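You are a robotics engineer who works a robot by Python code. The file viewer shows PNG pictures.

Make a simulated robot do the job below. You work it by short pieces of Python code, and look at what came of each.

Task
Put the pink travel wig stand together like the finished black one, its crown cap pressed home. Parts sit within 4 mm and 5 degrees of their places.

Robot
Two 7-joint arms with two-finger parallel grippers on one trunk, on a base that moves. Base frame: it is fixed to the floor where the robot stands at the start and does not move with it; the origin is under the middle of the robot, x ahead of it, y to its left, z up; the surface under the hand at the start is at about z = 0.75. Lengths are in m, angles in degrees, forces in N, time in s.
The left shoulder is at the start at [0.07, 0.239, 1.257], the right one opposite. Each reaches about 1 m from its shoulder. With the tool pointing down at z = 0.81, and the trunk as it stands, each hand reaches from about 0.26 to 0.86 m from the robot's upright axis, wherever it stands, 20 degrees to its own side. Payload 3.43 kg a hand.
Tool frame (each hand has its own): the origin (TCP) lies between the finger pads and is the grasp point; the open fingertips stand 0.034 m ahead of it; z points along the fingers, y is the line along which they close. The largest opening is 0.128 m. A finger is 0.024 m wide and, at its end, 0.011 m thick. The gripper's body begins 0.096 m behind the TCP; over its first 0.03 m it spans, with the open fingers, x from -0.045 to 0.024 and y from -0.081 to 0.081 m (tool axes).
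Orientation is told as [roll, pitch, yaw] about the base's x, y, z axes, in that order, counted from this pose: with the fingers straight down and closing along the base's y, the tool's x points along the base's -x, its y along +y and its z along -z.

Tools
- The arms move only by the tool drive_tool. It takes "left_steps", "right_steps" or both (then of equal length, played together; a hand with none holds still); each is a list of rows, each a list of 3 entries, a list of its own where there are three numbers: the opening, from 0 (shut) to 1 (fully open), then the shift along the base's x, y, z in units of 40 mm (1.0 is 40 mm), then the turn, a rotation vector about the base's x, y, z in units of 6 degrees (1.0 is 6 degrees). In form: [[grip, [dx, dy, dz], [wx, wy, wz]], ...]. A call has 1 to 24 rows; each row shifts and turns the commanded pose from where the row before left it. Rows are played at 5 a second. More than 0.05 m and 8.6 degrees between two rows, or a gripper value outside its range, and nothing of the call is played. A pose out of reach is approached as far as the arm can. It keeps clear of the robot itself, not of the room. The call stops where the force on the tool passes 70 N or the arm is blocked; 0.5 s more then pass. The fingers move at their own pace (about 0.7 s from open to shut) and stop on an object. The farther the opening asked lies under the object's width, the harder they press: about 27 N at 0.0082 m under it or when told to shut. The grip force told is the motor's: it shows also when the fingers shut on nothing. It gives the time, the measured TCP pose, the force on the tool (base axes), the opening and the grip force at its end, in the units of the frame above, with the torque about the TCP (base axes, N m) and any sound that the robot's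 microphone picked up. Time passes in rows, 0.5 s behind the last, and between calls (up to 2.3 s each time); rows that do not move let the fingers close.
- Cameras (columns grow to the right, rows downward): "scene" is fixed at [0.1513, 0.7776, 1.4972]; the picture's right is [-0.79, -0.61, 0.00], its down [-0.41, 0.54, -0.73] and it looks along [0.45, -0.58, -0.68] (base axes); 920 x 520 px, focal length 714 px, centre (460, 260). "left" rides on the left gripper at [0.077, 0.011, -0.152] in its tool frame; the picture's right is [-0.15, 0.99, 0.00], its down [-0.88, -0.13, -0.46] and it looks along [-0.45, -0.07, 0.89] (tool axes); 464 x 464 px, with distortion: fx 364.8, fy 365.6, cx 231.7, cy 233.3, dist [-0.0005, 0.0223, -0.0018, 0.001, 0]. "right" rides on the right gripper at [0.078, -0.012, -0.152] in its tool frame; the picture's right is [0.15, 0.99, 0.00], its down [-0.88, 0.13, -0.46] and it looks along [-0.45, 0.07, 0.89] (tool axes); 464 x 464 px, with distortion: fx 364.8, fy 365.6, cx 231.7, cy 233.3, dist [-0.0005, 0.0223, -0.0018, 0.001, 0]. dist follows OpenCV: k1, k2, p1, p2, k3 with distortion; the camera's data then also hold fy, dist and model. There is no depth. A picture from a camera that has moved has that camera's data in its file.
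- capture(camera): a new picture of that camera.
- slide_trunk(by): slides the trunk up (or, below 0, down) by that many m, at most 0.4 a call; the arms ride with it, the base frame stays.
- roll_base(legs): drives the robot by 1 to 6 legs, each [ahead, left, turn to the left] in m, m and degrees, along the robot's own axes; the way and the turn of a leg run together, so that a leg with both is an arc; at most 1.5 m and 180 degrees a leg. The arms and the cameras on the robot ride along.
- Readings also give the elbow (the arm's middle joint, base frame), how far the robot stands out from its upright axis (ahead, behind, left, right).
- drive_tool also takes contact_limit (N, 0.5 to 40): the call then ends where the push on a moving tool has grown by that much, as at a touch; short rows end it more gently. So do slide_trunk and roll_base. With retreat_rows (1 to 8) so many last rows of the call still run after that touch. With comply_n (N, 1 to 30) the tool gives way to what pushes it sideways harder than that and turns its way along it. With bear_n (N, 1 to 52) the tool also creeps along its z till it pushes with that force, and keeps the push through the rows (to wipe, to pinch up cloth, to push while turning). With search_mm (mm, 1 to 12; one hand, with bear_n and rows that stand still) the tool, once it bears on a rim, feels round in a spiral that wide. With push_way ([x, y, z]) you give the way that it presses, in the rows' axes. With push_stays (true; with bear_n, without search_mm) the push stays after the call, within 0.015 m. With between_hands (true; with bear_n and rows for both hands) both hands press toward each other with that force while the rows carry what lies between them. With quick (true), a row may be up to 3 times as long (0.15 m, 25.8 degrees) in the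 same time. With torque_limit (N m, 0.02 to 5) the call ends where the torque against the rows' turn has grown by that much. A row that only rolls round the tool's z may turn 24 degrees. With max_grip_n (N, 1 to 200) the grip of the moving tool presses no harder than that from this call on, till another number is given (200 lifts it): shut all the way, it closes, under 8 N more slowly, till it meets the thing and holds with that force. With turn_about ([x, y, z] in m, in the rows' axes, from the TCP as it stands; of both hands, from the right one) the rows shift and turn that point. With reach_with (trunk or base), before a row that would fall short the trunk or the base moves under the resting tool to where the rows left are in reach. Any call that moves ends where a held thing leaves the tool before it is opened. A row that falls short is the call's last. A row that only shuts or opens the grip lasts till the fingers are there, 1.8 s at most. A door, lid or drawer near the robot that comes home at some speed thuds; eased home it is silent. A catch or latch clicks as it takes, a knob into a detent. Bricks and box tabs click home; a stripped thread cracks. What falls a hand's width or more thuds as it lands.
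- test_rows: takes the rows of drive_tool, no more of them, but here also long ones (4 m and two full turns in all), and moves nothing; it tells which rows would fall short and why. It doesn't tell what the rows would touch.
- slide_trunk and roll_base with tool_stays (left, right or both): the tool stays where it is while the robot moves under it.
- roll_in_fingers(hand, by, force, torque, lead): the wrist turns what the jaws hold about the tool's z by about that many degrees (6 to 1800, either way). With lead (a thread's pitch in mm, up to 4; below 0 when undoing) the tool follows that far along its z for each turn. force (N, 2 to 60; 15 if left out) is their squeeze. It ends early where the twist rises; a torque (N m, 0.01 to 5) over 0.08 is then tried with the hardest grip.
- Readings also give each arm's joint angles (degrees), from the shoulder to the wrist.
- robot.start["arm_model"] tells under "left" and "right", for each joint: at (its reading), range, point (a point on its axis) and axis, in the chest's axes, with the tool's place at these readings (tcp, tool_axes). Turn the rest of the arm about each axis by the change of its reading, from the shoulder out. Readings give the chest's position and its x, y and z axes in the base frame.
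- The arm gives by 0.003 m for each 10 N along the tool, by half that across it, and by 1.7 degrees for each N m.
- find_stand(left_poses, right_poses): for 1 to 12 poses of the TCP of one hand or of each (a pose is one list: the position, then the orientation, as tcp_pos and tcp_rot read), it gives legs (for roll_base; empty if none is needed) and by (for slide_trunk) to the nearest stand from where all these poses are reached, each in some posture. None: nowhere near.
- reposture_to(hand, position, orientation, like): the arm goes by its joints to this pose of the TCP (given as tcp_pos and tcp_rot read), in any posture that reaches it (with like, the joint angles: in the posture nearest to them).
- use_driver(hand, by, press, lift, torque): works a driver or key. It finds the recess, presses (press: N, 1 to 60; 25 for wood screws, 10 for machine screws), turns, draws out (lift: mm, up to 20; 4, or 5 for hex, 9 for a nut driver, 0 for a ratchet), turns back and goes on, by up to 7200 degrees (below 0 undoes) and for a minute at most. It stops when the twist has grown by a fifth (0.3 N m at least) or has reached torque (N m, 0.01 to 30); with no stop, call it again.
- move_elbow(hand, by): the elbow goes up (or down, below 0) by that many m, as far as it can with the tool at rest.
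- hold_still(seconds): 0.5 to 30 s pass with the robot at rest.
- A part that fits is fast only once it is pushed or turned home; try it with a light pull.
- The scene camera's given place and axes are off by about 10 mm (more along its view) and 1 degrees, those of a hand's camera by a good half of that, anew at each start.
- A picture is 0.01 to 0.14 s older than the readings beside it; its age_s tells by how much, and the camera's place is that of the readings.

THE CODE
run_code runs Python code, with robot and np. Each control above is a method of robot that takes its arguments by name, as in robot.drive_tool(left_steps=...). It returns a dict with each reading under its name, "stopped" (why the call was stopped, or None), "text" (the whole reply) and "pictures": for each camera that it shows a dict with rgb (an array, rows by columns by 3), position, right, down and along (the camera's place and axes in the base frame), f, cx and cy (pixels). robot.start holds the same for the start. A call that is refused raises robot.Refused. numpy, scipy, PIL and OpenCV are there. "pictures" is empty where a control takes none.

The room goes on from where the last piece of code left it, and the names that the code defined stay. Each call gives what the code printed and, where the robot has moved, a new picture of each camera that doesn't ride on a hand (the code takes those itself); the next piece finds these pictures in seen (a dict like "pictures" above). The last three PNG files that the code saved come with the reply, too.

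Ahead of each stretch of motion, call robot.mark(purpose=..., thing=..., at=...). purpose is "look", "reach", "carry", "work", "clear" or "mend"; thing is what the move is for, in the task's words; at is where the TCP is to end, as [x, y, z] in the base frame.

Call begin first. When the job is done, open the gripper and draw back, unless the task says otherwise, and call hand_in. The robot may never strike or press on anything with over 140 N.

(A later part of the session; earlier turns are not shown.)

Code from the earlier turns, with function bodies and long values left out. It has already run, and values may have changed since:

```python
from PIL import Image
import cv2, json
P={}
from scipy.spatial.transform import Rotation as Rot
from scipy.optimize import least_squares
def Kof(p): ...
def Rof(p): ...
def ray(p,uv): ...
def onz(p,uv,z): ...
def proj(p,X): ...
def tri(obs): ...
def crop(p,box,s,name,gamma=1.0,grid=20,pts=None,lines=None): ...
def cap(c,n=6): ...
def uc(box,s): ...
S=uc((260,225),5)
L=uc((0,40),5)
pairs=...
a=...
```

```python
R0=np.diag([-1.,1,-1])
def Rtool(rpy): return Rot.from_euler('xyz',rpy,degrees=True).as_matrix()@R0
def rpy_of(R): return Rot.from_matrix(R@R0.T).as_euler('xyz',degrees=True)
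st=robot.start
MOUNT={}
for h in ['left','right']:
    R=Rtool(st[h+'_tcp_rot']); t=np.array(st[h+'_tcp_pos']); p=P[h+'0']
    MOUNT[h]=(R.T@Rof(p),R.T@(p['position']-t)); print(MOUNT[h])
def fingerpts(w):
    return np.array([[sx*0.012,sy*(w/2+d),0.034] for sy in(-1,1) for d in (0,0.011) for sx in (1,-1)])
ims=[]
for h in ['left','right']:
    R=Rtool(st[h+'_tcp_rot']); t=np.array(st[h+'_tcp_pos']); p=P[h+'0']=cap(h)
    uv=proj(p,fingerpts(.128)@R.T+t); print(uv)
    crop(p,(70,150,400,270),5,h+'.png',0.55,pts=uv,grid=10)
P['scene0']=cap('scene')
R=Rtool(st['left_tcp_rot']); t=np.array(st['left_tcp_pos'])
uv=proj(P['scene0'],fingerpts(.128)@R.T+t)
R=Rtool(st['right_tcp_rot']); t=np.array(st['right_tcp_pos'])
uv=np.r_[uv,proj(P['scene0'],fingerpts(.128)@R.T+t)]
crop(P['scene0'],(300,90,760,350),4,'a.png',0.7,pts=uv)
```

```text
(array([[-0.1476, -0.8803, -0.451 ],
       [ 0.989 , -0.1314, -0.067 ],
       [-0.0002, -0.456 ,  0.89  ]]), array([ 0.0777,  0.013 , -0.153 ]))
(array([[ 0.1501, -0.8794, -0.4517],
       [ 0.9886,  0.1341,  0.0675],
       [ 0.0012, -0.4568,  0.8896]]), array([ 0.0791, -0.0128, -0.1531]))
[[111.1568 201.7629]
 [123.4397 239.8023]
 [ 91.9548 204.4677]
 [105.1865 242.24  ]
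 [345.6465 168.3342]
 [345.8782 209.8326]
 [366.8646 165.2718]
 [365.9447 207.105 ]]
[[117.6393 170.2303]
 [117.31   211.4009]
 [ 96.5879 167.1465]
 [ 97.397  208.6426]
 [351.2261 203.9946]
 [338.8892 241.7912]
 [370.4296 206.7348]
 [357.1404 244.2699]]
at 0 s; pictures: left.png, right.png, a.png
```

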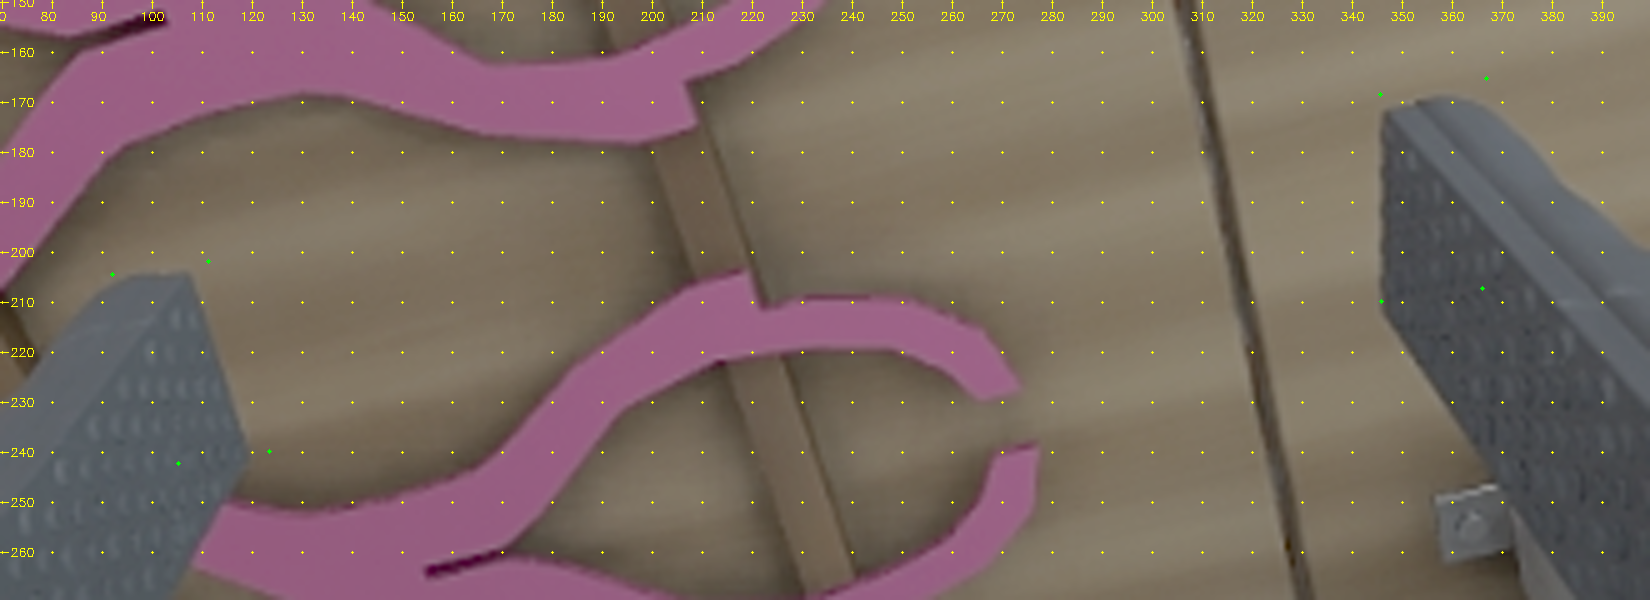

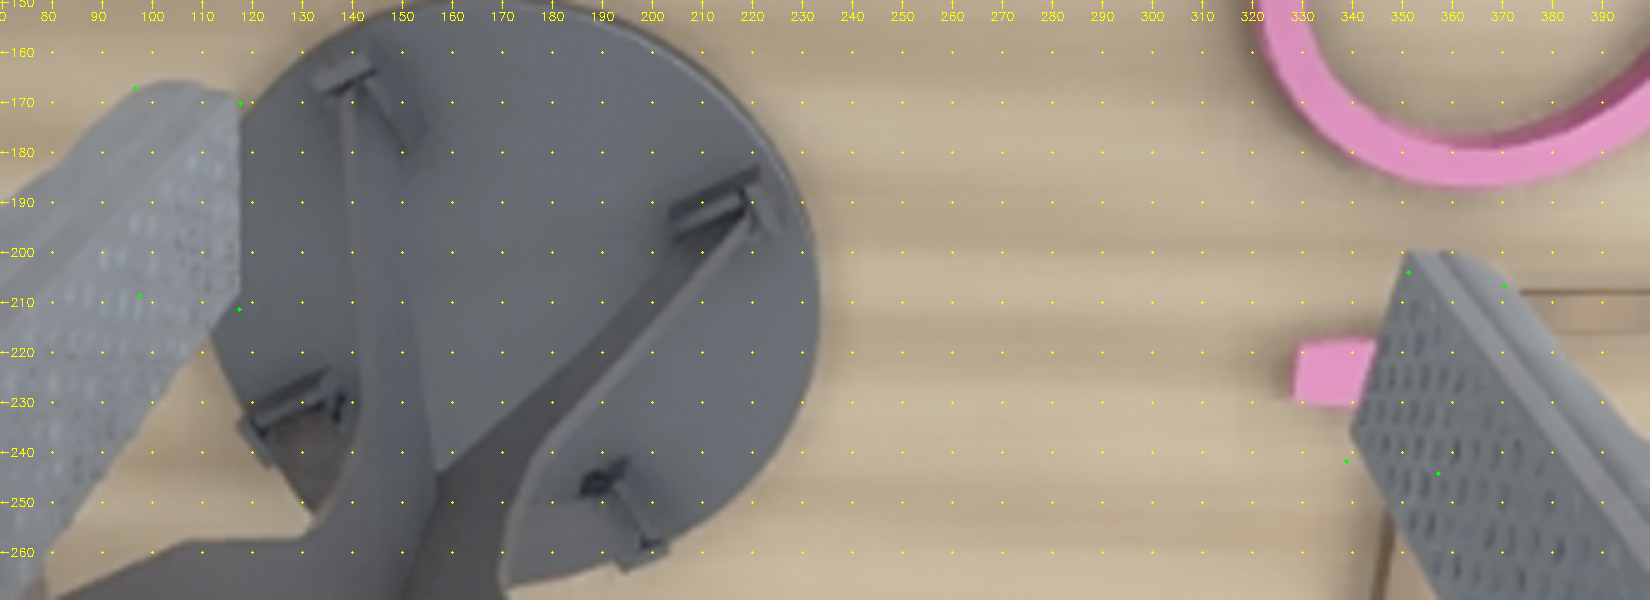

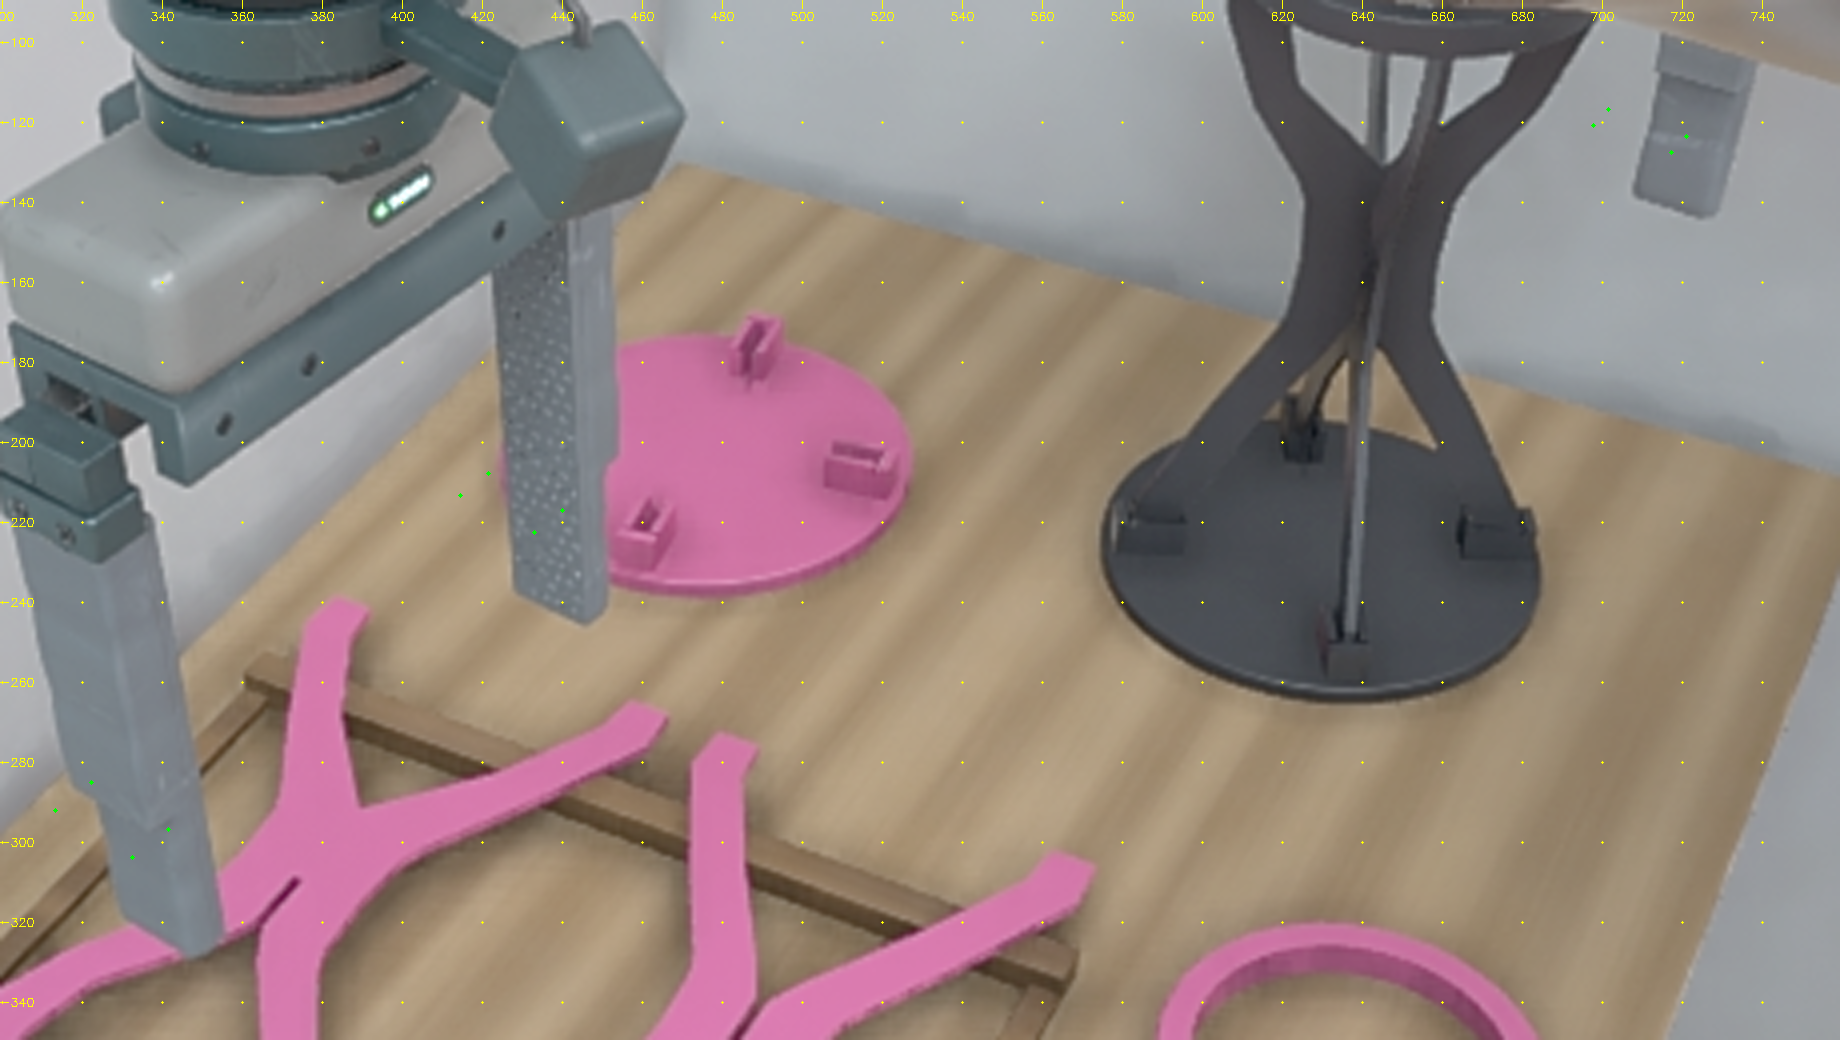

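```python
CAL={c:np.zeros(6) for c in ['scene','left','right']}
def camname(k): return 'scene' if k.startswith('scene') else 'left' if k.startswith('left') else 'right'
def corr(p,x):
    R=Rof(p); u,_,vt=np.linalg.svd(R); R=u@vt
    q=dict(p); R2=R@Rot.from_rotvec(x[:3]).as_matrix()
    q['position']=p['position']+R@x[3:6]; q['right'],q['down'],q['along']=R2.T
    return q
def C(k): return corr(P[k],CAL[camname(k)])
Rr=uc((100,130),4); F=uc((70,150),5); S4=uc((300,90),4)
OBS=[]  # (view,name,uv,sigma)
for k,(a,b) in pairs.items(): OBS+= [('scene0',k,a,.5),('left0',k,b,.5)]
for k,a in {'Bfoot1o':(918,355),'Bfoot1i':(914,402),'Bfoot2i':(879,666),'Bfoot2o':(875,703),'Afoot1o':(868,745),'Afoot1i':(865,778),'Bcrotch':(1379,541),'Aslot':(1179,887),'Acrotch':(1082,887)}.items(): OBS.append(('right0',k,Rr(*a),.6))
for k,a in {'Bfoot1o':(1571,406),'Bfoot1i':(1519,387),'Afoot1o':(1037,215),'Afoot1i':(993,198)}.items(): OBS.append(('scene0',k,S(*a),.5))
OBS+=[('scene0','Tcorner',np.array([767,211]),1),('right0','Tcorner',np.array([31.7,64.5]),1)]
KN=[] # (view,X,uv,sigma)
def tw(h,r,X): return np.array(X)@Rtool(r[h+'_tcp_rot']).T+np.array(r[h+'_tcp_pos'])
fp=fingerpts(.128)
for i,a in zip([0,1,4,5],[(189,272),(251,456),(1382,111),(1382,313)]): KN.append(('left0',tw('left',st,fp[i]),F(*a),1))
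for i,a in zip([0,1,4,5],[(238,94),(240,296),(1405,249),(1348,433)]): KN.append(('right0',tw('right',st,fp[i]),F(*a),1))
KN.append(('scene0',tw('left',st,fp[0]),S4(587,627),1));KN.append(('scene0',tw('left',st,fp[1]),S4(513,586),1))
KN.append(('scene0',tw('left',st,fp[6]),S4(192,963),1.5));KN.append(('scene0',tw('left',st,fp[7]),S4(119,914),1.5));KN.append(('scene0',tw('left',st,fp[4]),S4(225,937),1))
KN.append(('scene0',tw('right',st,fp[6]),S4(1708,221),1.5));KN.append(('scene0',tw('right',st,fp[7]),S4(1631,196),1.5))
def bundle(verbose=True):
    names=sorted({o[1] for o in OBS}); idx={n:i for i,n in enumerate(names)}
    X0=np.zeros((len(names),3))
    for v,n,uv,s in OBS: X0[idx[n]]=onz(C(v),uv,0.766)
    cams=['scene','left','right']
    def res(x):
        cs={v:corr(P[v],x[6*cams.index(camname(v)):][:6]) for v in {o[0] for o in OBS+KN}}
        X=x[19:].reshape(-1,3); r=[]
        for v,n,uv,s in OBS: r+=list((proj(cs[v],X[idx[n]])-uv)/s)
        for v,Y,uv,s in KN: r+=list((proj(cs[v],Y)-uv)/s)
        for n in names:
            if n[0] in 'AB': r.append((X[idx[n],2]-x[18])/0.0003)
        r+=list(x[:6]/[.017,.017,.017,.01,.01,.02])+list(x[6:12]/[.01,.01,.01,.005,.005,.008])+list(x[12:18]/[.01,.01,.01,.005,.005,.008])
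        return np.array(r)
    s=least_squares(res,np.r_[CAL['scene'],CAL['left'],CAL['right'],0.766,X0.ravel()],x_scale=0.01)
    x=s.x
    for i,c in enumerate(cams): CAL[c]=x[6*i:6*i+6]
    sd=np.sqrt(np.diag(np.linalg.inv(s.jac.T@s.jac)))
    if verbose:
        for i,c in enumerate(cams): print(c,np.degrees(CAL[c][:3]),CAL[c][3:]*1000,'sd',np.degrees(sd[6*i:6*i+3]),sd[6*i+3:6*i+6]*1000)
        print('zf',x[18],sd[18],'rms',np.sqrt(np.mean(s.fun**2)))
        print('known',s.fun[2*len(OBS):2*len(OBS+KN)].reshape(-1,2).round(1).tolist())
    return dict(zip(names,x[19:].reshape(-1,3)))
W=bundle()
for k,v in W.items(): print(k,v)
s0=C('scene0')
print('base',onz(s0,[(489,173),(515,203),(461,219)],0.77))
print('black',onz(s0,[(588,217),(673,219),(636,246),(626,195)],0.77))
print('ring',onz(s0,[(638,357)],0.762),'cap',onz(s0,[(606,464)],0.762))
print('table',onz(s0,[(767,211),(470,131),(190,411),(655,519)],0.75))
```

```text
scene [ 1.1566 -0.4967  0.9737] [-6.9385 -8.4439 -0.5301] sd [0.2164 0.2307 0.1388] [3.0111 2.6821 2.7919]
left [-0.2022 -0.1238 -0.2556] [ 1.4204 -2.1374  2.687 ] sd [0.2337 0.2441 0.1315] [1.0058 0.9026 0.7918]
right [-0.2018 -0.2878  0.5006] [ 1.0531  1.3897 -0.7483] sd [0.1859 0.2462 0.1718] [1.0287 0.7602 0.8404]
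zf 0.7705338997269691 0.0021114487859712153 rms 0.45146178975552925
known [[0.5, -0.6], [0.6, 1.0], [-0.3, -1.1], [-0.2, 0.4], [0.3, -0.8], [0.0, -0.0], [0.1, -0.2], [-0.5, 1.0], [-0.2, -0.3], [-0.6, 0.8], [0.2, -0.3], [-0.6, 0.0], [0.8, -1.3], [0.5, 0.1], [0.1, -0.0]]
Acrotch [0.7117 0.2452 0.7706]
Afoot1i [0.6664 0.1385 0.7706]
Afoot1o [0.6505 0.1363 0.7705]
Afoot2i [0.7848 0.1565 0.7705]
Afoot2o [0.8009 0.1588 0.7705]
Ash1 [0.6231 0.3959 0.7706]
Ash2 [0.7529 0.4147 0.7705]
Aslot [0.7058 0.2861 0.7706]
Atip1 [0.6696 0.4667 0.7705]
Atip2 [0.6875 0.4697 0.7705]
Bcrotch [0.5277 0.3006 0.7706]
Bfoot1i [0.4945 0.1137 0.7706]
Bfoot1o [0.4778 0.1111 0.7705]
Bfoot2i [0.6125 0.1312 0.7705]
Bfoot2o [0.6293 0.1335 0.7705]
Bsh1 [0.4513 0.3708 0.7706]
Bsh1i [0.4636 0.3727 0.7705]
Bsh2 [0.5809 0.3894 0.7706]
Bsh2i [0.5689 0.3877 0.7706]
Bslot [0.5333 0.2601 0.7705]
Tcorner [ 0.337  -0.2892  0.7549]
base [[ 0.7701 -0.0887  0.77  ]
 [ 0.6829 -0.0423  0.77  ]
 [ 0.7307  0.0462  0.77  ]]
black [[ 0.5641 -0.0809  0.77  ]
 [ 0.4492 -0.1576  0.77  ]
 [ 0.4668 -0.0606  0.77  ]
 [ 0.5419 -0.172   0.77  ]]
ring [0.3627 0.1368 0.762 ] cap [0.3179 0.3081 0.762 ]
table [[ 0.338  -0.2962  0.75  ]
 [ 0.9022 -0.2091  0.75  ]
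 [ 0.7889  0.5506  0.75  ]
 [ 0.2425  0.3302  0.75  ]]
at 0 s; pictures: none, as the robot has not moved
```

```python
def rect(p,o,ex,ey,xr,yr,name=None,res=0.00025,gamma=0.7,lines=None):
    xs=np.arange(xr[0],xr[1],res); ys=np.arange(yr[1],yr[0],-res)
    XX,YY=np.meshgrid(xs,ys)
    uv=proj(p,o+XX.reshape(-1,1)*ex+YY.reshape(-1,1)*ey).reshape(*XX.shape,2).astype(np.float32)
    im=cv2.remap((255*(p['rgb']/255.)**gamma).astype(np.uint8),uv[...,0],uv[...,1],cv2.INTER_CUBIC)
    f=lambda x,y:(int(round((x-xr[0])/res)),int(round((yr[1]-y)/res)))
    for x in range(int(np.ceil(xr[0]*100)),int(np.floor(xr[1]*100))+1):
        cv2.putText(im,str(x*10),(f(x/100,0)[0]-10,12),0,0.35,(255,255,0),1)
        for y in range(int(np.ceil(yr[0]*100)),int(np.floor(yr[1]*100))+1):
            cv2.circle(im,f(x/100,y/100),1,(255,255,0),-1); cv2.putText(im,str(y*10),(0,f(0,y/100)[1]+4),0,0.35,(255,255,0),1)
    if lines is not None:
        for Ln in lines: cv2.polylines(im,[np.array([f(u,v) for u,v in Ln],np.int32)],False,(0,255,0),1,cv2.LINE_AA)
    if name: Image.fromarray(im).save(name)
    return im
def unit(v): v=np.array(v,float); return v/np.linalg.norm(v)
Z=np.array([0,0,1.])
def fpose(n):
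    o=np.mean([W[n+k] for k in['foot1o','foot1i','foot2o','foot2i']],0); t=(W[n+'sh1']+W[n+'sh2'])/2
    ey=unit((t-o)*[1,1,0]); return o,np.cross(ey,Z),ey
for n in 'AB':
    o,ex,ey=fpose(n); print(n,o,ex,ey,np.degrees(np.arctan2(ex[1],ex[0])))
    Image.fromarray(np.hstack([rect(C(v),o,ex,ey,(-.09,.09),(-.01,.36)) for v in['scene0','left0']])).save(n+'.png')
im=[rect(C('scene0'),np.array([0.75,-0.02,z]),np.array([1.,0,0]),np.array([0,1.,0]),(-.11,.11),(-.11,.11)) for z in (0.758,0.772)]
Image.fromarray(np.hstack(im)).save('c.png')
```

```text
A [0.7257 0.1475 0.7705] [ 0.9895  0.1446 -0.    ] [-0.1446  0.9895  0.    ] 8.311503704450308
B [0.5535 0.1224 0.7705] [ 0.9896  0.1436 -0.    ] [-0.1436  0.9896  0.    ] 8.257948703372586
at 0 s; pictures: A.png, B.png, c.png
```

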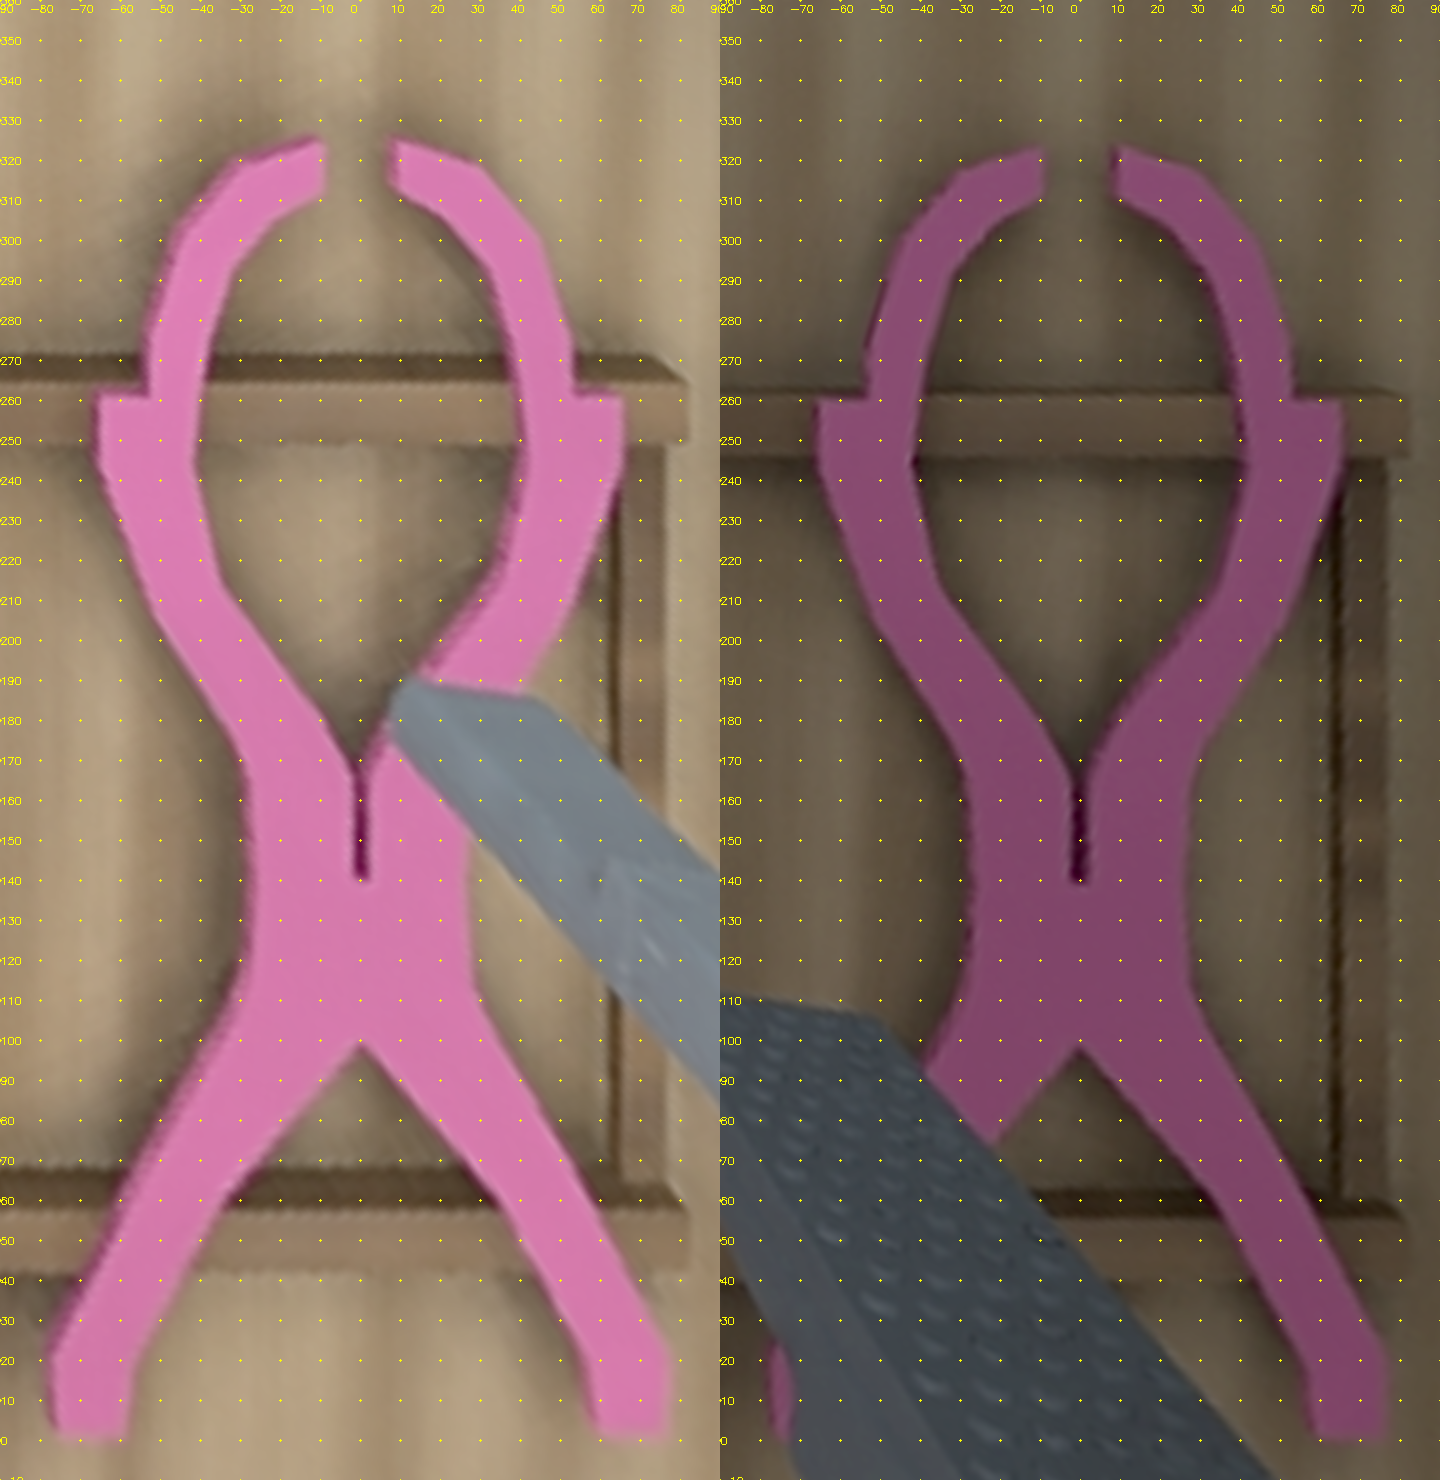

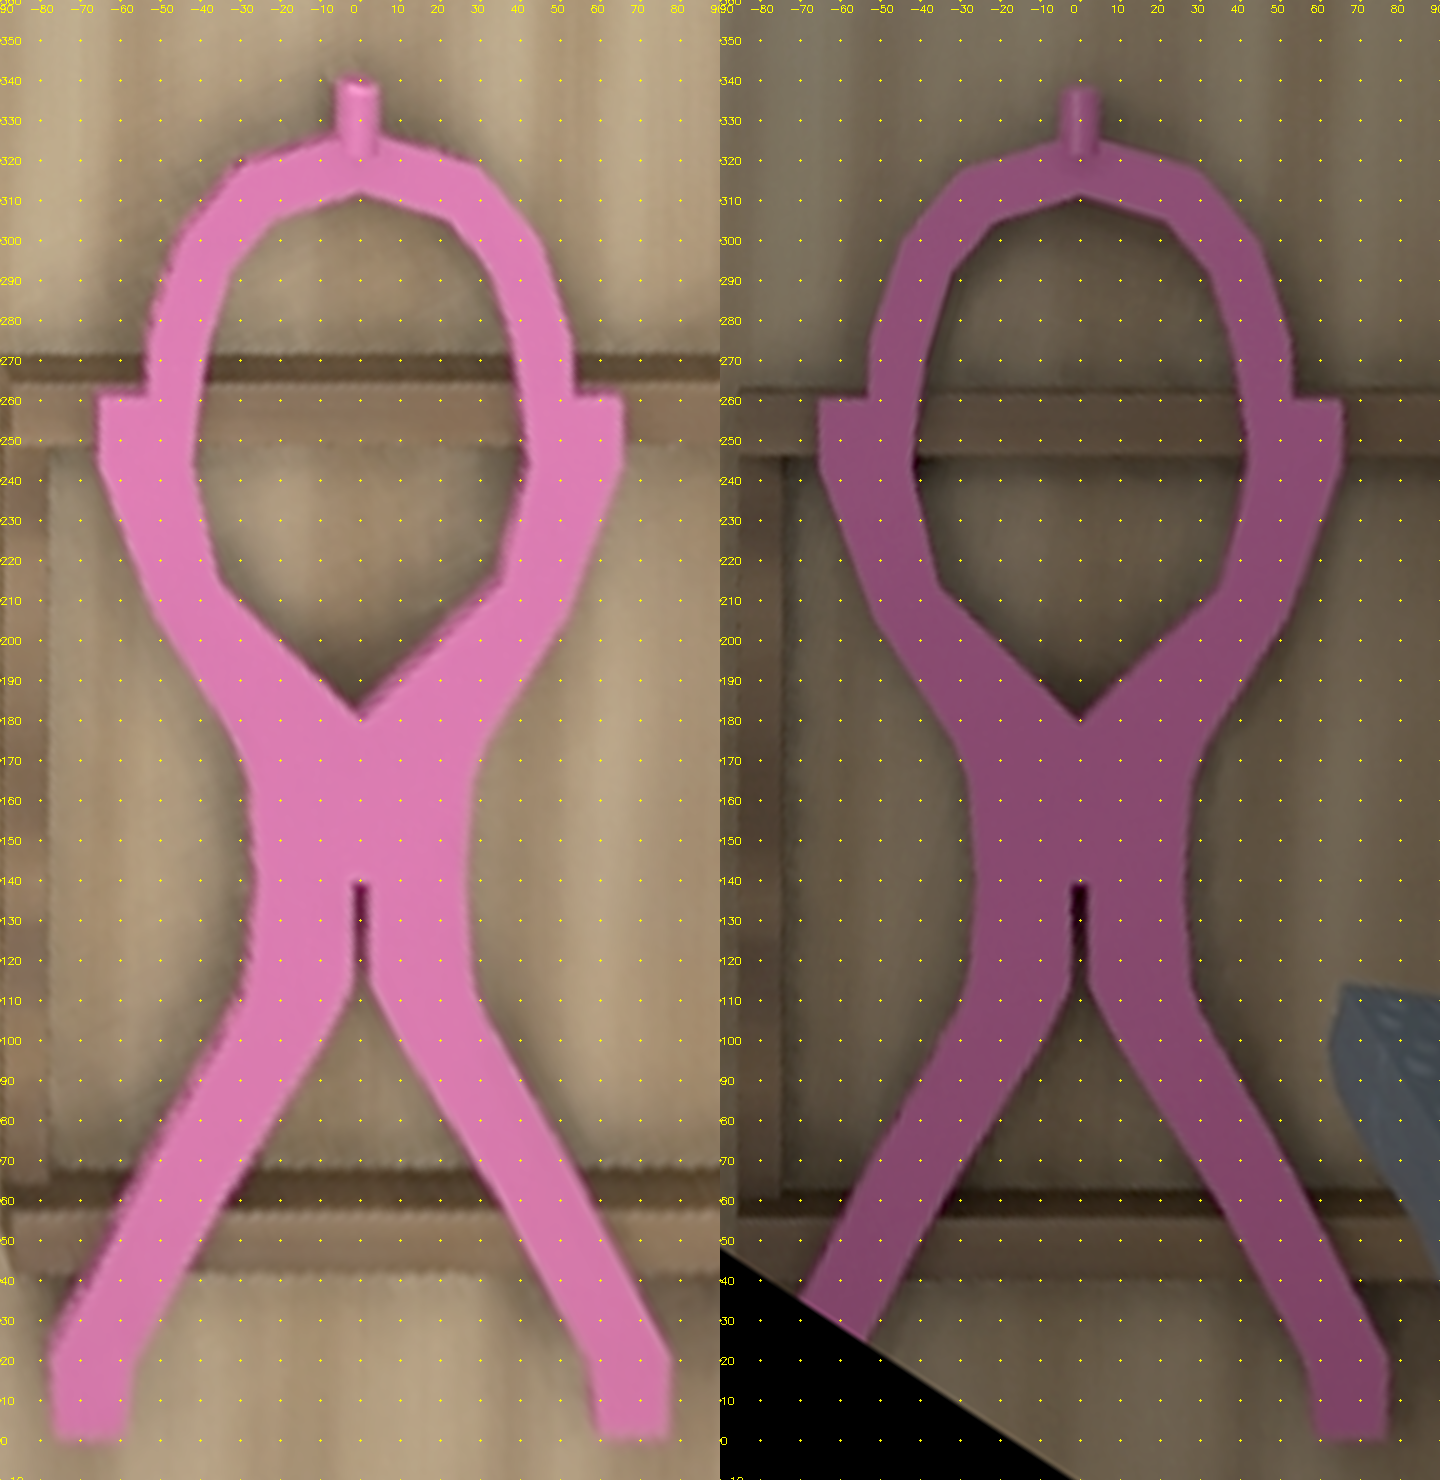

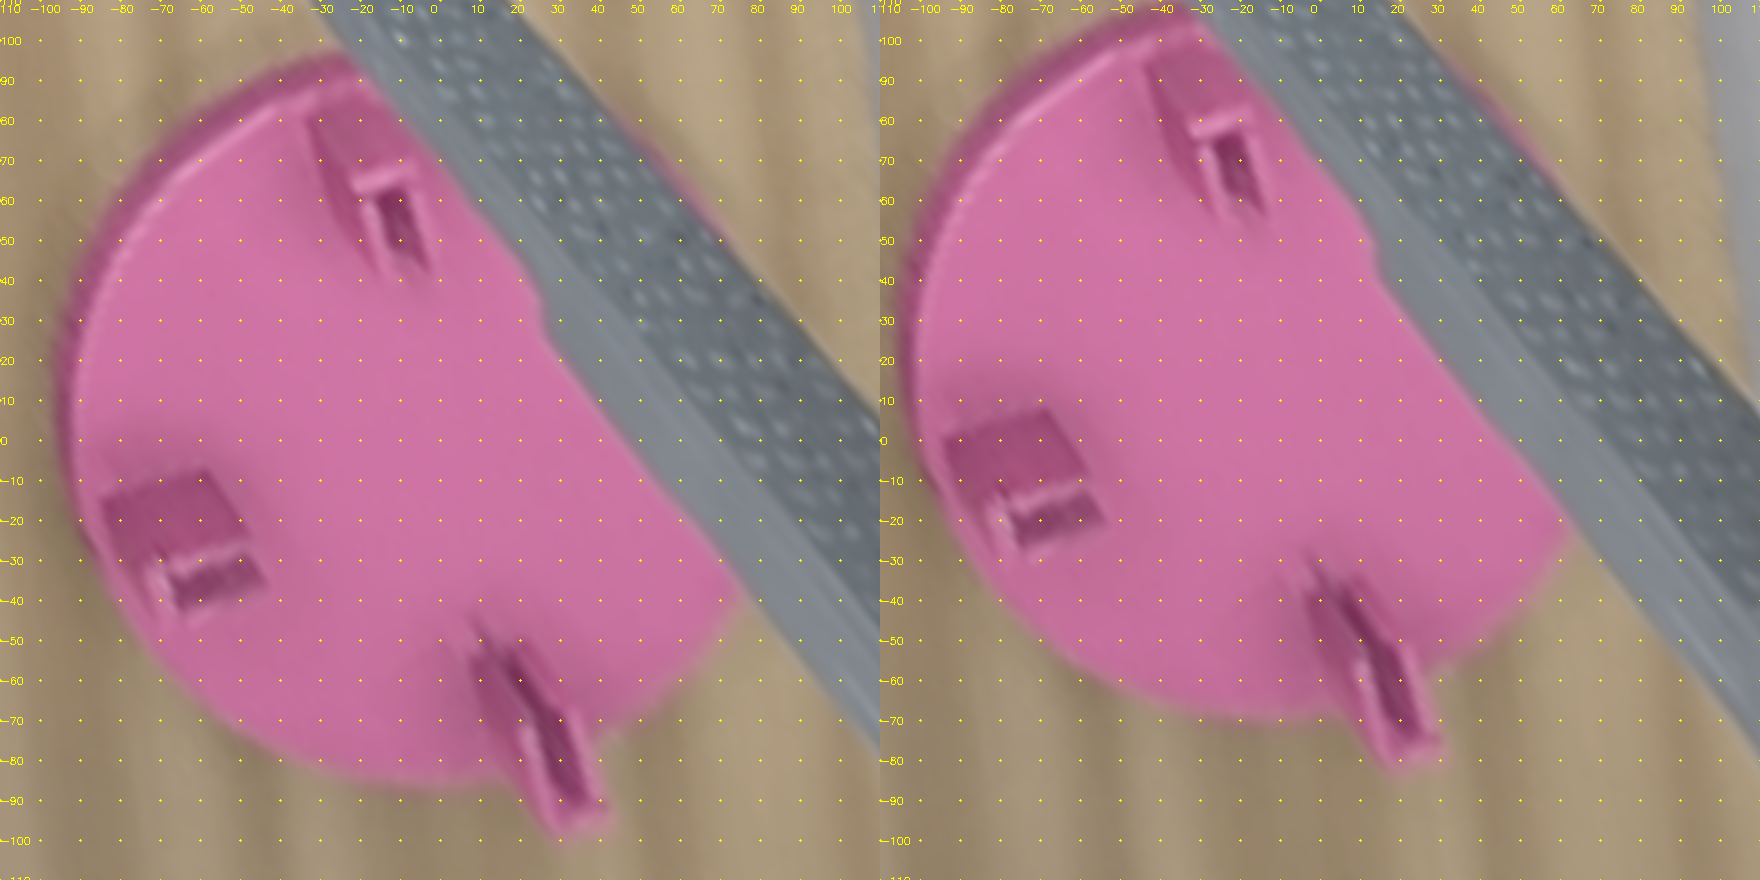

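```python
AM=st['arm_model']
def fk(h,q,r=st):
    m=AM[h]; R=np.eye(3); t=np.zeros(3); pts=[]
    for i in range(7):
        p=np.array(m['point'][i]); a=unit(m['axis'][i]); pts.append(R@p+t)
        Ri=Rot.from_rotvec(a*np.radians(q[i]-m['at'][i])).as_matrix()
        t=R@(p-Ri@p)+t; R=R@Ri
    Cx=np.array(r['chest axes']).T; c=np.array(r['chest position'])
    return Cx@(R@np.array(m['tcp'])+t)+c, Cx@R@np.array(m['tool_axes']).T, np.array(pts)@Cx.T+c
print(fk('left',st['left_joint angles']))
def ik(h,p,R,q0,r=st):
    rg=np.array(AM[h]['range'])
    def f(q):
        pp,RR,_=fk(h,q,r); return np.r_[(pp-p)*1000,np.degrees(Rot.from_matrix(RR@R.T).as_rotvec())*5,(q-q0)*0.02]
    s=least_squares(f,np.clip(q0,rg[:,0]+1,rg[:,1]-1),bounds=(rg[:,0],rg[:,1])); return s.x,np.abs(s.fun[:6]).max()
TH=np.radians(25)
def toolR(ey,n,th=TH):
    z=-n*np.cos(th)-ey*np.sin(th); x=ey*np.cos(th)-n*np.sin(th); return np.array([x,np.cross(z,x),z]).T
def dirv(a): return np.array([np.cos(np.radians(a)),np.sin(np.radians(a)),0])
def follow(h,wps,q,r=st,n=6):
    p0,R0_,_=fk(h,q,r)
    for p,R in wps:
        rv=Rot.from_matrix(R@R0_.T).as_rotvec()
        for s in np.linspace(0,1,n+1)[1:]:
            q,e=ik(h,p0+(p-p0)*s,Rot.from_rotvec(rv*s).as_matrix()@R0_,q,r)
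        pts=fk(h,q,r)[2]; print(q.round(0),round(e,1),'elbow',pts[3],'wrist',pts[5],'turn',round(np.degrees(np.linalg.norm(rv))))
        p0,R0_=p,R
    return q
oA,exA,eyA=fpose('A'); Rg=toolR(eyA,Z); pg=oA+0.14*eyA-0.027*Rg[:,2]
def place(c,a,up=0):
    R=toolR(Z,dirv(a)); return np.array([c[0],c[1],0.76+0.14+up])-0.027*R[:,2],R
q=np.array(st['left_joint angles'])
follow('left',[(pg,Rg),(pg+[0,0,.1],Rg),place((.66,.2),190,.12),place((.748,-.015),106,.03),place((.703,.005),80)],q)
print(rpy_of(Rg),pg)
for c,a in(((.748,-.015),106),((.703,.005),80),((.703,.005),170)):
    p,R=place(c,a); print(p,rpy_of(R))
```

```text
(array([0.5097, 0.427 , 1.0818]), array([[-1.    , -0.0001,  0.002 ],
       [-0.0001,  1.    , -0.0004],
       [-0.002 , -0.0004, -1.    ]]), array([[0.0696, 0.164 , 1.2562],
       [0.0696, 0.2402, 1.2562],
       [0.1119, 0.3438, 1.3194],
       [0.2412, 0.5785, 1.4579],
       [0.3419, 0.5446, 1.4206],
       [0.5093, 0.4271, 1.3178],
       [0.5094, 0.4271, 1.2628]]))
[-66. 147.  16.  94. 164. -19. -90.] 90.3 elbow [0.415  0.466  1.3756] wrist [0.6021 0.3945 1.1031] turn 85
[-66. 147.  21.  86. 164. -31. -89.] 29.1 elbow [0.416  0.4637 1.3771] wrist [0.6467 0.3954 1.1394] turn 0
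[-66. 147.  40. 133.  18. -80. -48.] 24.1 elbow [0.4184 0.456  1.384 ] wrist [0.428  0.1996 1.1637] turn 119
[ -66.  147.   35.  103. -118.  -17.   32.] 95.3 elbow [0.4179 0.458  1.3819] wrist [0.5899 0.274  1.1562] turn 84
[ -66.  147.   31.   99. -152.  -31.   49.] 107.4 elbow [0.4176 0.4592 1.3806] wrist [0.6047 0.2996 1.1486] turn 26
[  0.     -25.     -81.6885] [0.7038 0.2974 0.795 ]
[0.7413 0.0085 0.9114] [  0.  65. 106.]
[0.7072 0.0291 0.9114] [-0. 65. 80.]
[0.6789 0.0092 0.9114] [  0.  65. 170.]
at 0 s; pictures: none, as the robot has not moved
```

```python
rng=np.random.default_rng(0)
def sols(h,p,R,n=40,r=st):
    rg=np.array(AM[h]['range']); out=[]
    for i in range(n):
        q,e=ik(h,p,R,rng.uniform(rg[:,0],rg[:,1]),r)
        if e<0.5 and all(np.abs(q-o).max()>15 for o in out): out.append(q)
    out.sort(key=lambda q:(q[5]>0,fk(h,q,r)[2][3][2]))
    for q in out: print('  ',q.round(0),'elbow',fk(h,q,r)[2][3],'margin',np.minimum(q-rg[:,0],rg[:,1]-q).min().round(0))
    return out
oB,exB,eyB=fpose('B'); RgB=toolR(eyB,Z); pgB=oB+0.14*eyB-0.027*RgB[:,2]
for nm,(p,R) in {'gA':(pg,Rg),'pA':place((.748,-.015),106),'pA2':place((.703,.005),80),'gB':(pgB,RgB),'pB':place((.703,.005),170),'pBup':place((.703,.005),170,.25)}.items():
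    print(nm); sols('left',p,R)
```

```text
gA
   [ 40.  20. -10.  64.  47. -98. -78.] elbow [0.354  0.3815 0.9668] margin 17.0
   [ 43.  29. -29.  64.  64. -88. -71.] elbow [0.3533 0.4325 0.9971] margin 27.0
   [ 49.  35. -48.  64.  78. -78. -68.] elbow [0.3599 0.4678 1.036 ] margin 37.0
   [  63.  -14.   80.   64.  -47.  -98. -131.] elbow [0.4506 0.165  1.0724] margin 9.0
   [ 58.  40. -69.  64.  92. -68. -67.] elbow [0.3732 0.4904 1.0836] margin 47.0
   [  87.   -8.  132.   64.  -89.  -70. -142.] elbow [0.4956 0.2069 1.2116] margin 15.0
   [  92.   -2.  147.   64. -103.  -60. -141.] elbow [0.499  0.2446 1.244 ] margin 0.0
   [  41.    7.   16.   64. -160.  107.   88.] elbow [0.3702 0.2979 0.9548] margin 4.0
   [  41.   22.  -15.   64. -128.   95.  104.] elbow [0.353  0.3964 0.9735] margin 20.0
   [ 64. -15.  82.  64. 131.  97.  48.] elbow [0.453  0.1641 1.078 ] margin 8.0
   [ 65.  41. -84.  64. -78.  61. 113.] elbow [0.3843 0.4964 1.1151] margin 54.0
   [  92.   30. -147.   64.  -17.   38.   86.] elbow [0.4488 0.4417 1.2422] margin 0.0
   [ 92.  -2. 147.  64.  77.  60.  39.] elbow [0.499  0.2447 1.244 ] margin 0.0
pA
   [ 37.  -4.   3.  72.  56. -85. 113.] elbow [0.3529 0.2086 0.9348] margin 19.0
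   [ 38.   6. -14.  72.  70. -74. 119.] elbow [0.3575 0.2748 0.9392] margin 29.0
   [  44.  -23.   38.   72.   25. -102.   94.] elbow [0.3682 0.0914 0.9855] margin 0.0
   [ 49.  23. -51.  72.  99. -49. 122.] elbow [0.3888 0.382  1.006 ] margin 46.0
   [ 61.  28. -75.  72. 122. -35. 114.] elbow [0.4159 0.4139 1.0706] margin 42.0
   [ 70.  29. -93.  72. 145. -28. 101.] elbow [0.4351 0.4187 1.118 ] margin 19.0
   [  83.   25. -120.   72. -164.  -25.   65.] elbow [0.464  0.3982 1.1924] margin 0.0
   [  91.   19. -139.   72. -131.  -32.   44.] elbow [0.4812 0.3621 1.2393] margin 8.0
   [ 92. -23. 142.  72. -56. -85.  40.] elbow [0.4725 0.0914 1.2463] margin 0.0
   [  37.   -8.    9.   72. -129.   89.  -70.] elbow [0.3534 0.1844 0.9385] margin 15.0
   [ 44.  17. -36.  72. -92.  58. -58.] elbow [0.3743 0.3486 0.9734] margin 40.0
   [ 52.  25. -58.  72. -75.  45. -60.] elbow [0.3964 0.3943 1.0237] margin 48.0
   [ 60.  28. -74.  72. -59.  35. -66.] elbow [0.4151 0.4133 1.0685] margin 51.0
   [ 69.  29. -91.  72. -37.  28. -78.] elbow [0.4332 0.4188 1.1133] margin 52.0
   [  79.   27. -112.   72.    0.   24. -104.] elbow [0.456  0.4078 1.1713] margin 35.0
pA2
   [  48.   -3.    6.   52.   60. -106.   93.] elbow [0.4072 0.2241 0.9909] margin 9.0
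   [ 49.   8. -21.  52.  86. -92.  97.] elbow [0.4104 0.2919 0.9998] margin 23.0
   [  51.  -12.   31.   52.   34. -115.   83.] elbow [0.4143 0.1664 1.0106] margin 0.0
   [ 56.  18. -51.  52. 114. -78.  94.] elbow [0.4255 0.3481 1.041 ] margin 37.0
   [ 68.  23. -85.  52. 145. -66.  84.] elbow [0.449  0.3745 1.1058] margin 19.0
   [  71.  -23.   94.   52.  -34. -115.   52.] elbow [0.4556 0.1052 1.1244] margin 0.0
   [  85.  -17.  133.   52.  -70. -101.   41.] elbow [0.4828 0.1372 1.1994] margin 6.0
   [  85.   17. -133.   52. -164.  -62.   60.] elbow [0.4832 0.342  1.2001] margin 0.0
   [  89.   13. -147.   52. -149.  -65.   53.] elbow [0.4907 0.3176 1.2208] margin 0.0
   [  47.   -1.    3.   52. -116.  104.  -86.] elbow [0.407  0.2335 0.9903] margin 11.0
   [ 49.   7. -18.  52. -96.  94. -83.] elbow [0.4096 0.2851 0.9974] margin 21.0
   [ 54.  16. -45.  52. -72.  80. -85.] elbow [0.4219 0.3395 1.0312] margin 35.0
   [ 63.  21. -71.  52. -48.  70. -91.] elbow [0.4389 0.3685 1.0781] margin 44.0
   [  75.  -22.  104.   52.  137.  112. -132.] elbow [0.463  0.1082 1.1447] margin 1.0
   [  78.   21. -112.   52.   -7.   61. -109.] elbow [0.4694 0.3662 1.1621] margin 35.0
   [  86.   16. -137.   52.   20.   63. -122.] elbow [0.4853 0.3364 1.2058] margin 10.0
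gB
   [  16.   14.    6.  104.   42. -115.  -71.] elbow [0.2117 0.3494 0.8657] margin 0.0
   [ 25.  47. -35. 104.  71. -80. -48.] elbow [0.2247 0.5393 0.9897] margin 35.0
   [ 54.  58. -81. 104.  83. -54. -42.] elbow [0.2787 0.5869 1.1125] margin 40.0
   [  82.   55. -120.  104.   94.  -35.  -41.] elbow [0.3315 0.5765 1.2026] margin 27.0
   [  85.  -23.  124.  104.  -70.  -81. -170.] elbow [0.4713 0.0976 1.2027] margin 0.0
   [  95.   49. -141.  104.  106.  -23.  -46.] elbow [0.3697 0.5476 1.2566] margin 6.0
   [  16.   14.    6.  104. -138.  115.  109.] elbow [0.2117 0.3494 0.8657] margin 0.0
   [  19.   38.  -20.  104. -116.   91.  127.] elbow [0.21   0.493  0.9384] margin 24.0
   [  38.   54.  -56.  104. -103.   67.  136.] elbow [0.2495 0.5727 1.0522] margin 36.0
   [  77.   57. -112.  104.  -88.   39.  139.] elbow [0.3198 0.582  1.1843] margin 33.0
   [  98.   46. -146.  104.  -68.   19.  130.] elbow [0.3816 0.5351 1.2715] margin 1.0
   [ 98. -10. 147. 104.  99.  59.   4.] elbow [0.4941 0.1829 1.289 ] margin 0.0
pB
   [  20.    4.  -37.  108.  -16.  -65. -148.] elbow [0.2418 0.2491 0.8627] margin 24.0
   [  9. -23. -10. 108. -15. -55. 171.] elbow [0.1602 0.0678 0.8732] margin 0.0
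   [  33.   16.  -57.  108.  -13.  -71. -126.] elbow [0.3139 0.3316 0.9148] margin 36.0
   [  47.   22.  -76.  108.  -10.  -74. -107.] elbow [0.3765 0.371  0.9855] margin 36.0
   [  84.   15. -125.  108.    3.  -77.  -61.] elbow [0.486  0.3282 1.1974] margin 22.0
   [  99.    1. -147.  108.   10.  -74.  -34.] elbow [0.4972 0.2268 1.2958] margin 0.0
   [ 11. -15. -17. 108. 164.  57.   2.] elbow [0.1754 0.1183 0.858 ] margin 0.0
   [ 22.   6. -40. 108. 164.  66.  35.] elbow [0.2524 0.2639 0.8681] margin 0.0
pBup
   [  39.  -14.  -22.  121.  -13.  -98. -172.] elbow [0.3506 0.1224 0.9533] margin 0.0
   [  51.    6.  -42.  121.    3. -100. -142.] elbow [0.4195 0.2655 1.0081] margin 15.0
   [  65.   17.  -59.  121.   13.  -97. -121.] elbow [0.4545 0.3399 1.0935] margin 18.0
   [  82.   23.  -80.  121.   23.  -91. -100.] elbow [0.4728 0.3804 1.2076] margin 23.0
   [ 104.   22. -106.  121.   30.  -80.  -78.] elbow [0.4678 0.3736 1.347 ] margin 23.0
   [ 37. -19. -18. 121. 164.  96.   2.] elbow [0.3352 0.0907 0.9534] margin 0.0
   [  69.   19.  -64.  121. -164.   96.   65.] elbow [0.4612 0.3543 1.1213] margin 0.0
   [  94.   24.  -93.  121. -153.   85.   92.] elbow [0.4737 0.384  1.2803] margin 11.0
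   [ 126.   11. -132.  121. -148.   64.  129.] elbow [0.4279 0.295  1.4868] margin 15.0
at 0 s; pictures: none, as the robot has not moved
```

```python
def row(g,p0,R0_,p1,R1): return [float(g),((np.array(p1)-p0)/0.04).tolist(),(np.degrees(Rot.from_matrix(R1@R0_.T).as_rotvec())/6).tolist()]
pL=np.array(st['left_tcp_pos']); RL=Rtool(st['left_tcp_rot'])
pre=pg-0.12*Rg[:,2]
print(robot.test_rows(left_steps=[row(1,pL,RL,pre,Rg),row(1,pre,Rg,pg,Rg)])['text'])
pre=pg-0.16*Rg[:,2]-0.03*exA
q0=np.array(st['left_joint angles'])
for like in ([58,40,-69,64,92,-68,-67],[49,35,-48,64,78,-78,-68]):
    q1,e=ik('left',pre,Rg,np.array(like,float)); print(pre,q1,e)
    for s in np.linspace(0,1,9):
        p,R,pts=fk('left',q0+(q1-q0)*s); print(p,rpy_of(R).round(0),pts[3])
print('socket box',onz(C('scene0'),[(190,470),(160,520)],0.755), 'wall-bottom',onz(C('left0'),[(60,347),(372,275)],0.755))
print('floor/wall right',onz(C('right0'),[(143,0),(149,60)],0), onz(C('scene0'),[(684,447),(716,462)],0))
```

```text
left hand would fall short: row 1, 2 (row 1: joint 1, 5 at its end (1 is at the shoulder); short by 0.029 m and 9.0 degrees; another posture of the arm reaches the last pose; with reach_with the robot looks for a place from which the rows are in reach)
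[0.6643 0.3599 0.94  ] [ 65.5097  53.4045 -65.7715  80.6273  96.595  -78.5025 -59.6252] 0.00224955650995895
[0.5097 0.427  1.0818] [-0. -0.  0.] [0.2412 0.5785 1.4579]
[0.4991 0.5138 1.0931] [-2. -5.  0.] [0.1727 0.6186 1.4315]
[0.4816 0.5736 1.0768] [-5. -8. -2.] [0.1225 0.6475 1.3821]
[0.4732 0.6008 1.0386] [ -9. -11.  -6.] [0.0979 0.6643 1.3183]
[0.4835 0.5946 0.9911] [-13. -15. -14.] [0.1023 0.6685 1.2514]
[0.5142 0.5588 0.9487] [-15. -20. -25.] [0.1346 0.6601 1.1929]
[0.56   0.501  0.9229] [-14. -24. -41.] [0.1894 0.6396 1.1527]
[0.6125 0.4312 0.9198] [ -8. -27. -60.] [0.2579 0.6079 1.1382]
[0.6643 0.3599 0.94  ] [ -0. -25. -82.] [0.3293 0.5664 1.1526]
[0.6643 0.3599 0.94  ] [ 53.8034  48.1422 -43.628   80.6244  85.4535 -89.8551 -59.4234] 0.002442573391103764
[0.5097 0.427  1.0818] [-0. -0.  0.] [0.2412 0.5785 1.4579]
[0.503 0.511 1.095] [-1. -5. -1.] [0.1757 0.6202 1.4262]
[0.4885 0.5717 1.0824] [-3. -8. -4.] [0.1274 0.6496 1.373 ]
[0.4804 0.6032 1.048 ] [ -6. -11.  -9.] [0.103  0.6656 1.306 ]
[0.4886 0.6031 1.0025] [ -9. -15. -17.] [0.1058 0.6678 1.235 ]
[0.5163 0.5728 0.9592] [-11. -18. -28.] [0.1354 0.656  1.1704]
[0.5601 0.5172 0.9301] [-11. -22. -42.] [0.1875 0.6308 1.1216]
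[0.6123 0.4435 0.9229] [ -7. -25. -61.] [0.2547 0.5931 1.0956]
[0.6643 0.3599 0.94  ] [ -0. -25. -82.] [0.3277 0.5442 1.0965]
socket box [[0.7132 0.6059 0.755 ]
 [0.6874 0.6663 0.755 ]] wall-bottom [[0.8574 0.0746 0.755 ]
 [0.7812 0.6098 0.755 ]]
floor/wall right [[ 0.2083 -0.3243  0.    ]
 [ 0.3598 -0.3025  0.    ]] [[ 0.351  -0.3285  0.    ]
 [ 0.2726 -0.3347  0.    ]]
at 0 s; pictures: scene
```

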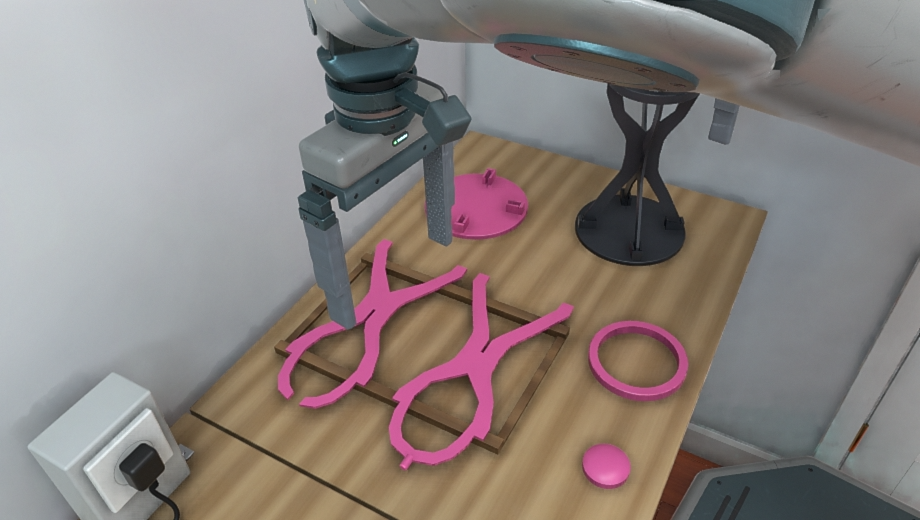

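```python
pre=pg-0.17*Rg[:,2]-0.015*exA
q1,e=ik('left',pre,Rg,np.array([54,46,-52,78,88,-84,-62.]))
robot.mark(purpose='reach',thing='open-topped pink frame',at=pg.tolist())
r=robot.reposture_to(hand='left',position=pre.tolist(),orientation=rpy_of(Rg).tolist(),like=q1.tolist())
print(pre,r['text'])
RD={0:st,1:r}
def snap(i,cams=('scene','left')):
    for c in cams: P[c+str(i)]=cap(c)
def show(k,s=2,g=0.7): crop(P[k],(0,0,P[k]['rgb'].shape[1],P[k]['rgb'].shape[0]),s,k+'.png',g,grid=40)
snap(1); show('scene1'); show('left1',3)
h='left';R=Rtool(r[h+'_tcp_rot']); t=np.array(r[h+'_tcp_pos']); p=P['left1']; print(R.T@Rof(p),R.T@(p['position']-t))
```

```text
[0.6785 0.3663 0.9491] time: 5.8
left_tcp_pos: [0.6788, 0.3658, 0.9494]
left_tcp_rot: [-0.1, -25.1, -81.6]
left_ft_force: [0.0, 0.4, -0.3]
left_torque: [0.03, 0.02, -0.03]
left_grip_width: 0.128
left_grasp_force: 0.0
left_joint angles: [59.0, 49.4, -50.3, 78.1, 89.2, -87.6, -60.4]
left_elbow: [0.3356, 0.5476, 1.122]
right_tcp_pos: [0.3597, -0.0421, 1.0819]
right_tcp_rot: [-0.1, 0.1, -0.1]
right_ft_force: [0.3, -0.6, -0.8]
right_torque: [-0.01, 0.03, 0.01]
right_grip_width: 0.1282
right_grasp_force: 0.0
right_joint angles: [151.9, -4.5, -141.1, 137.2, 140.7, -22.5, 74.0]
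right_elbow: [0.2931, -0.1855, 1.621]
trunk travel left (down, up): [-0.737, 0.203]
robot x, y, heading: [-0.0026, -0.0011, -0.0]
stands out: [0.76, 0.299, 0.633, 0.302]
chest position: [0.0044, 0.0014, 1.2567]
chest axes: [[1.0, 0.0, -0.0035], [0.0, 1.0, -0.0018], [0.0035, 0.0018, 1.0]]
[[-0.145  -0.8813 -0.4498]
 [ 0.9894 -0.1284 -0.0675]
 [ 0.0016 -0.4548  0.8906]] [ 0.0785  0.0121 -0.153 ]
at 6 s; pictures: scene, scene1.png, left1.png
```

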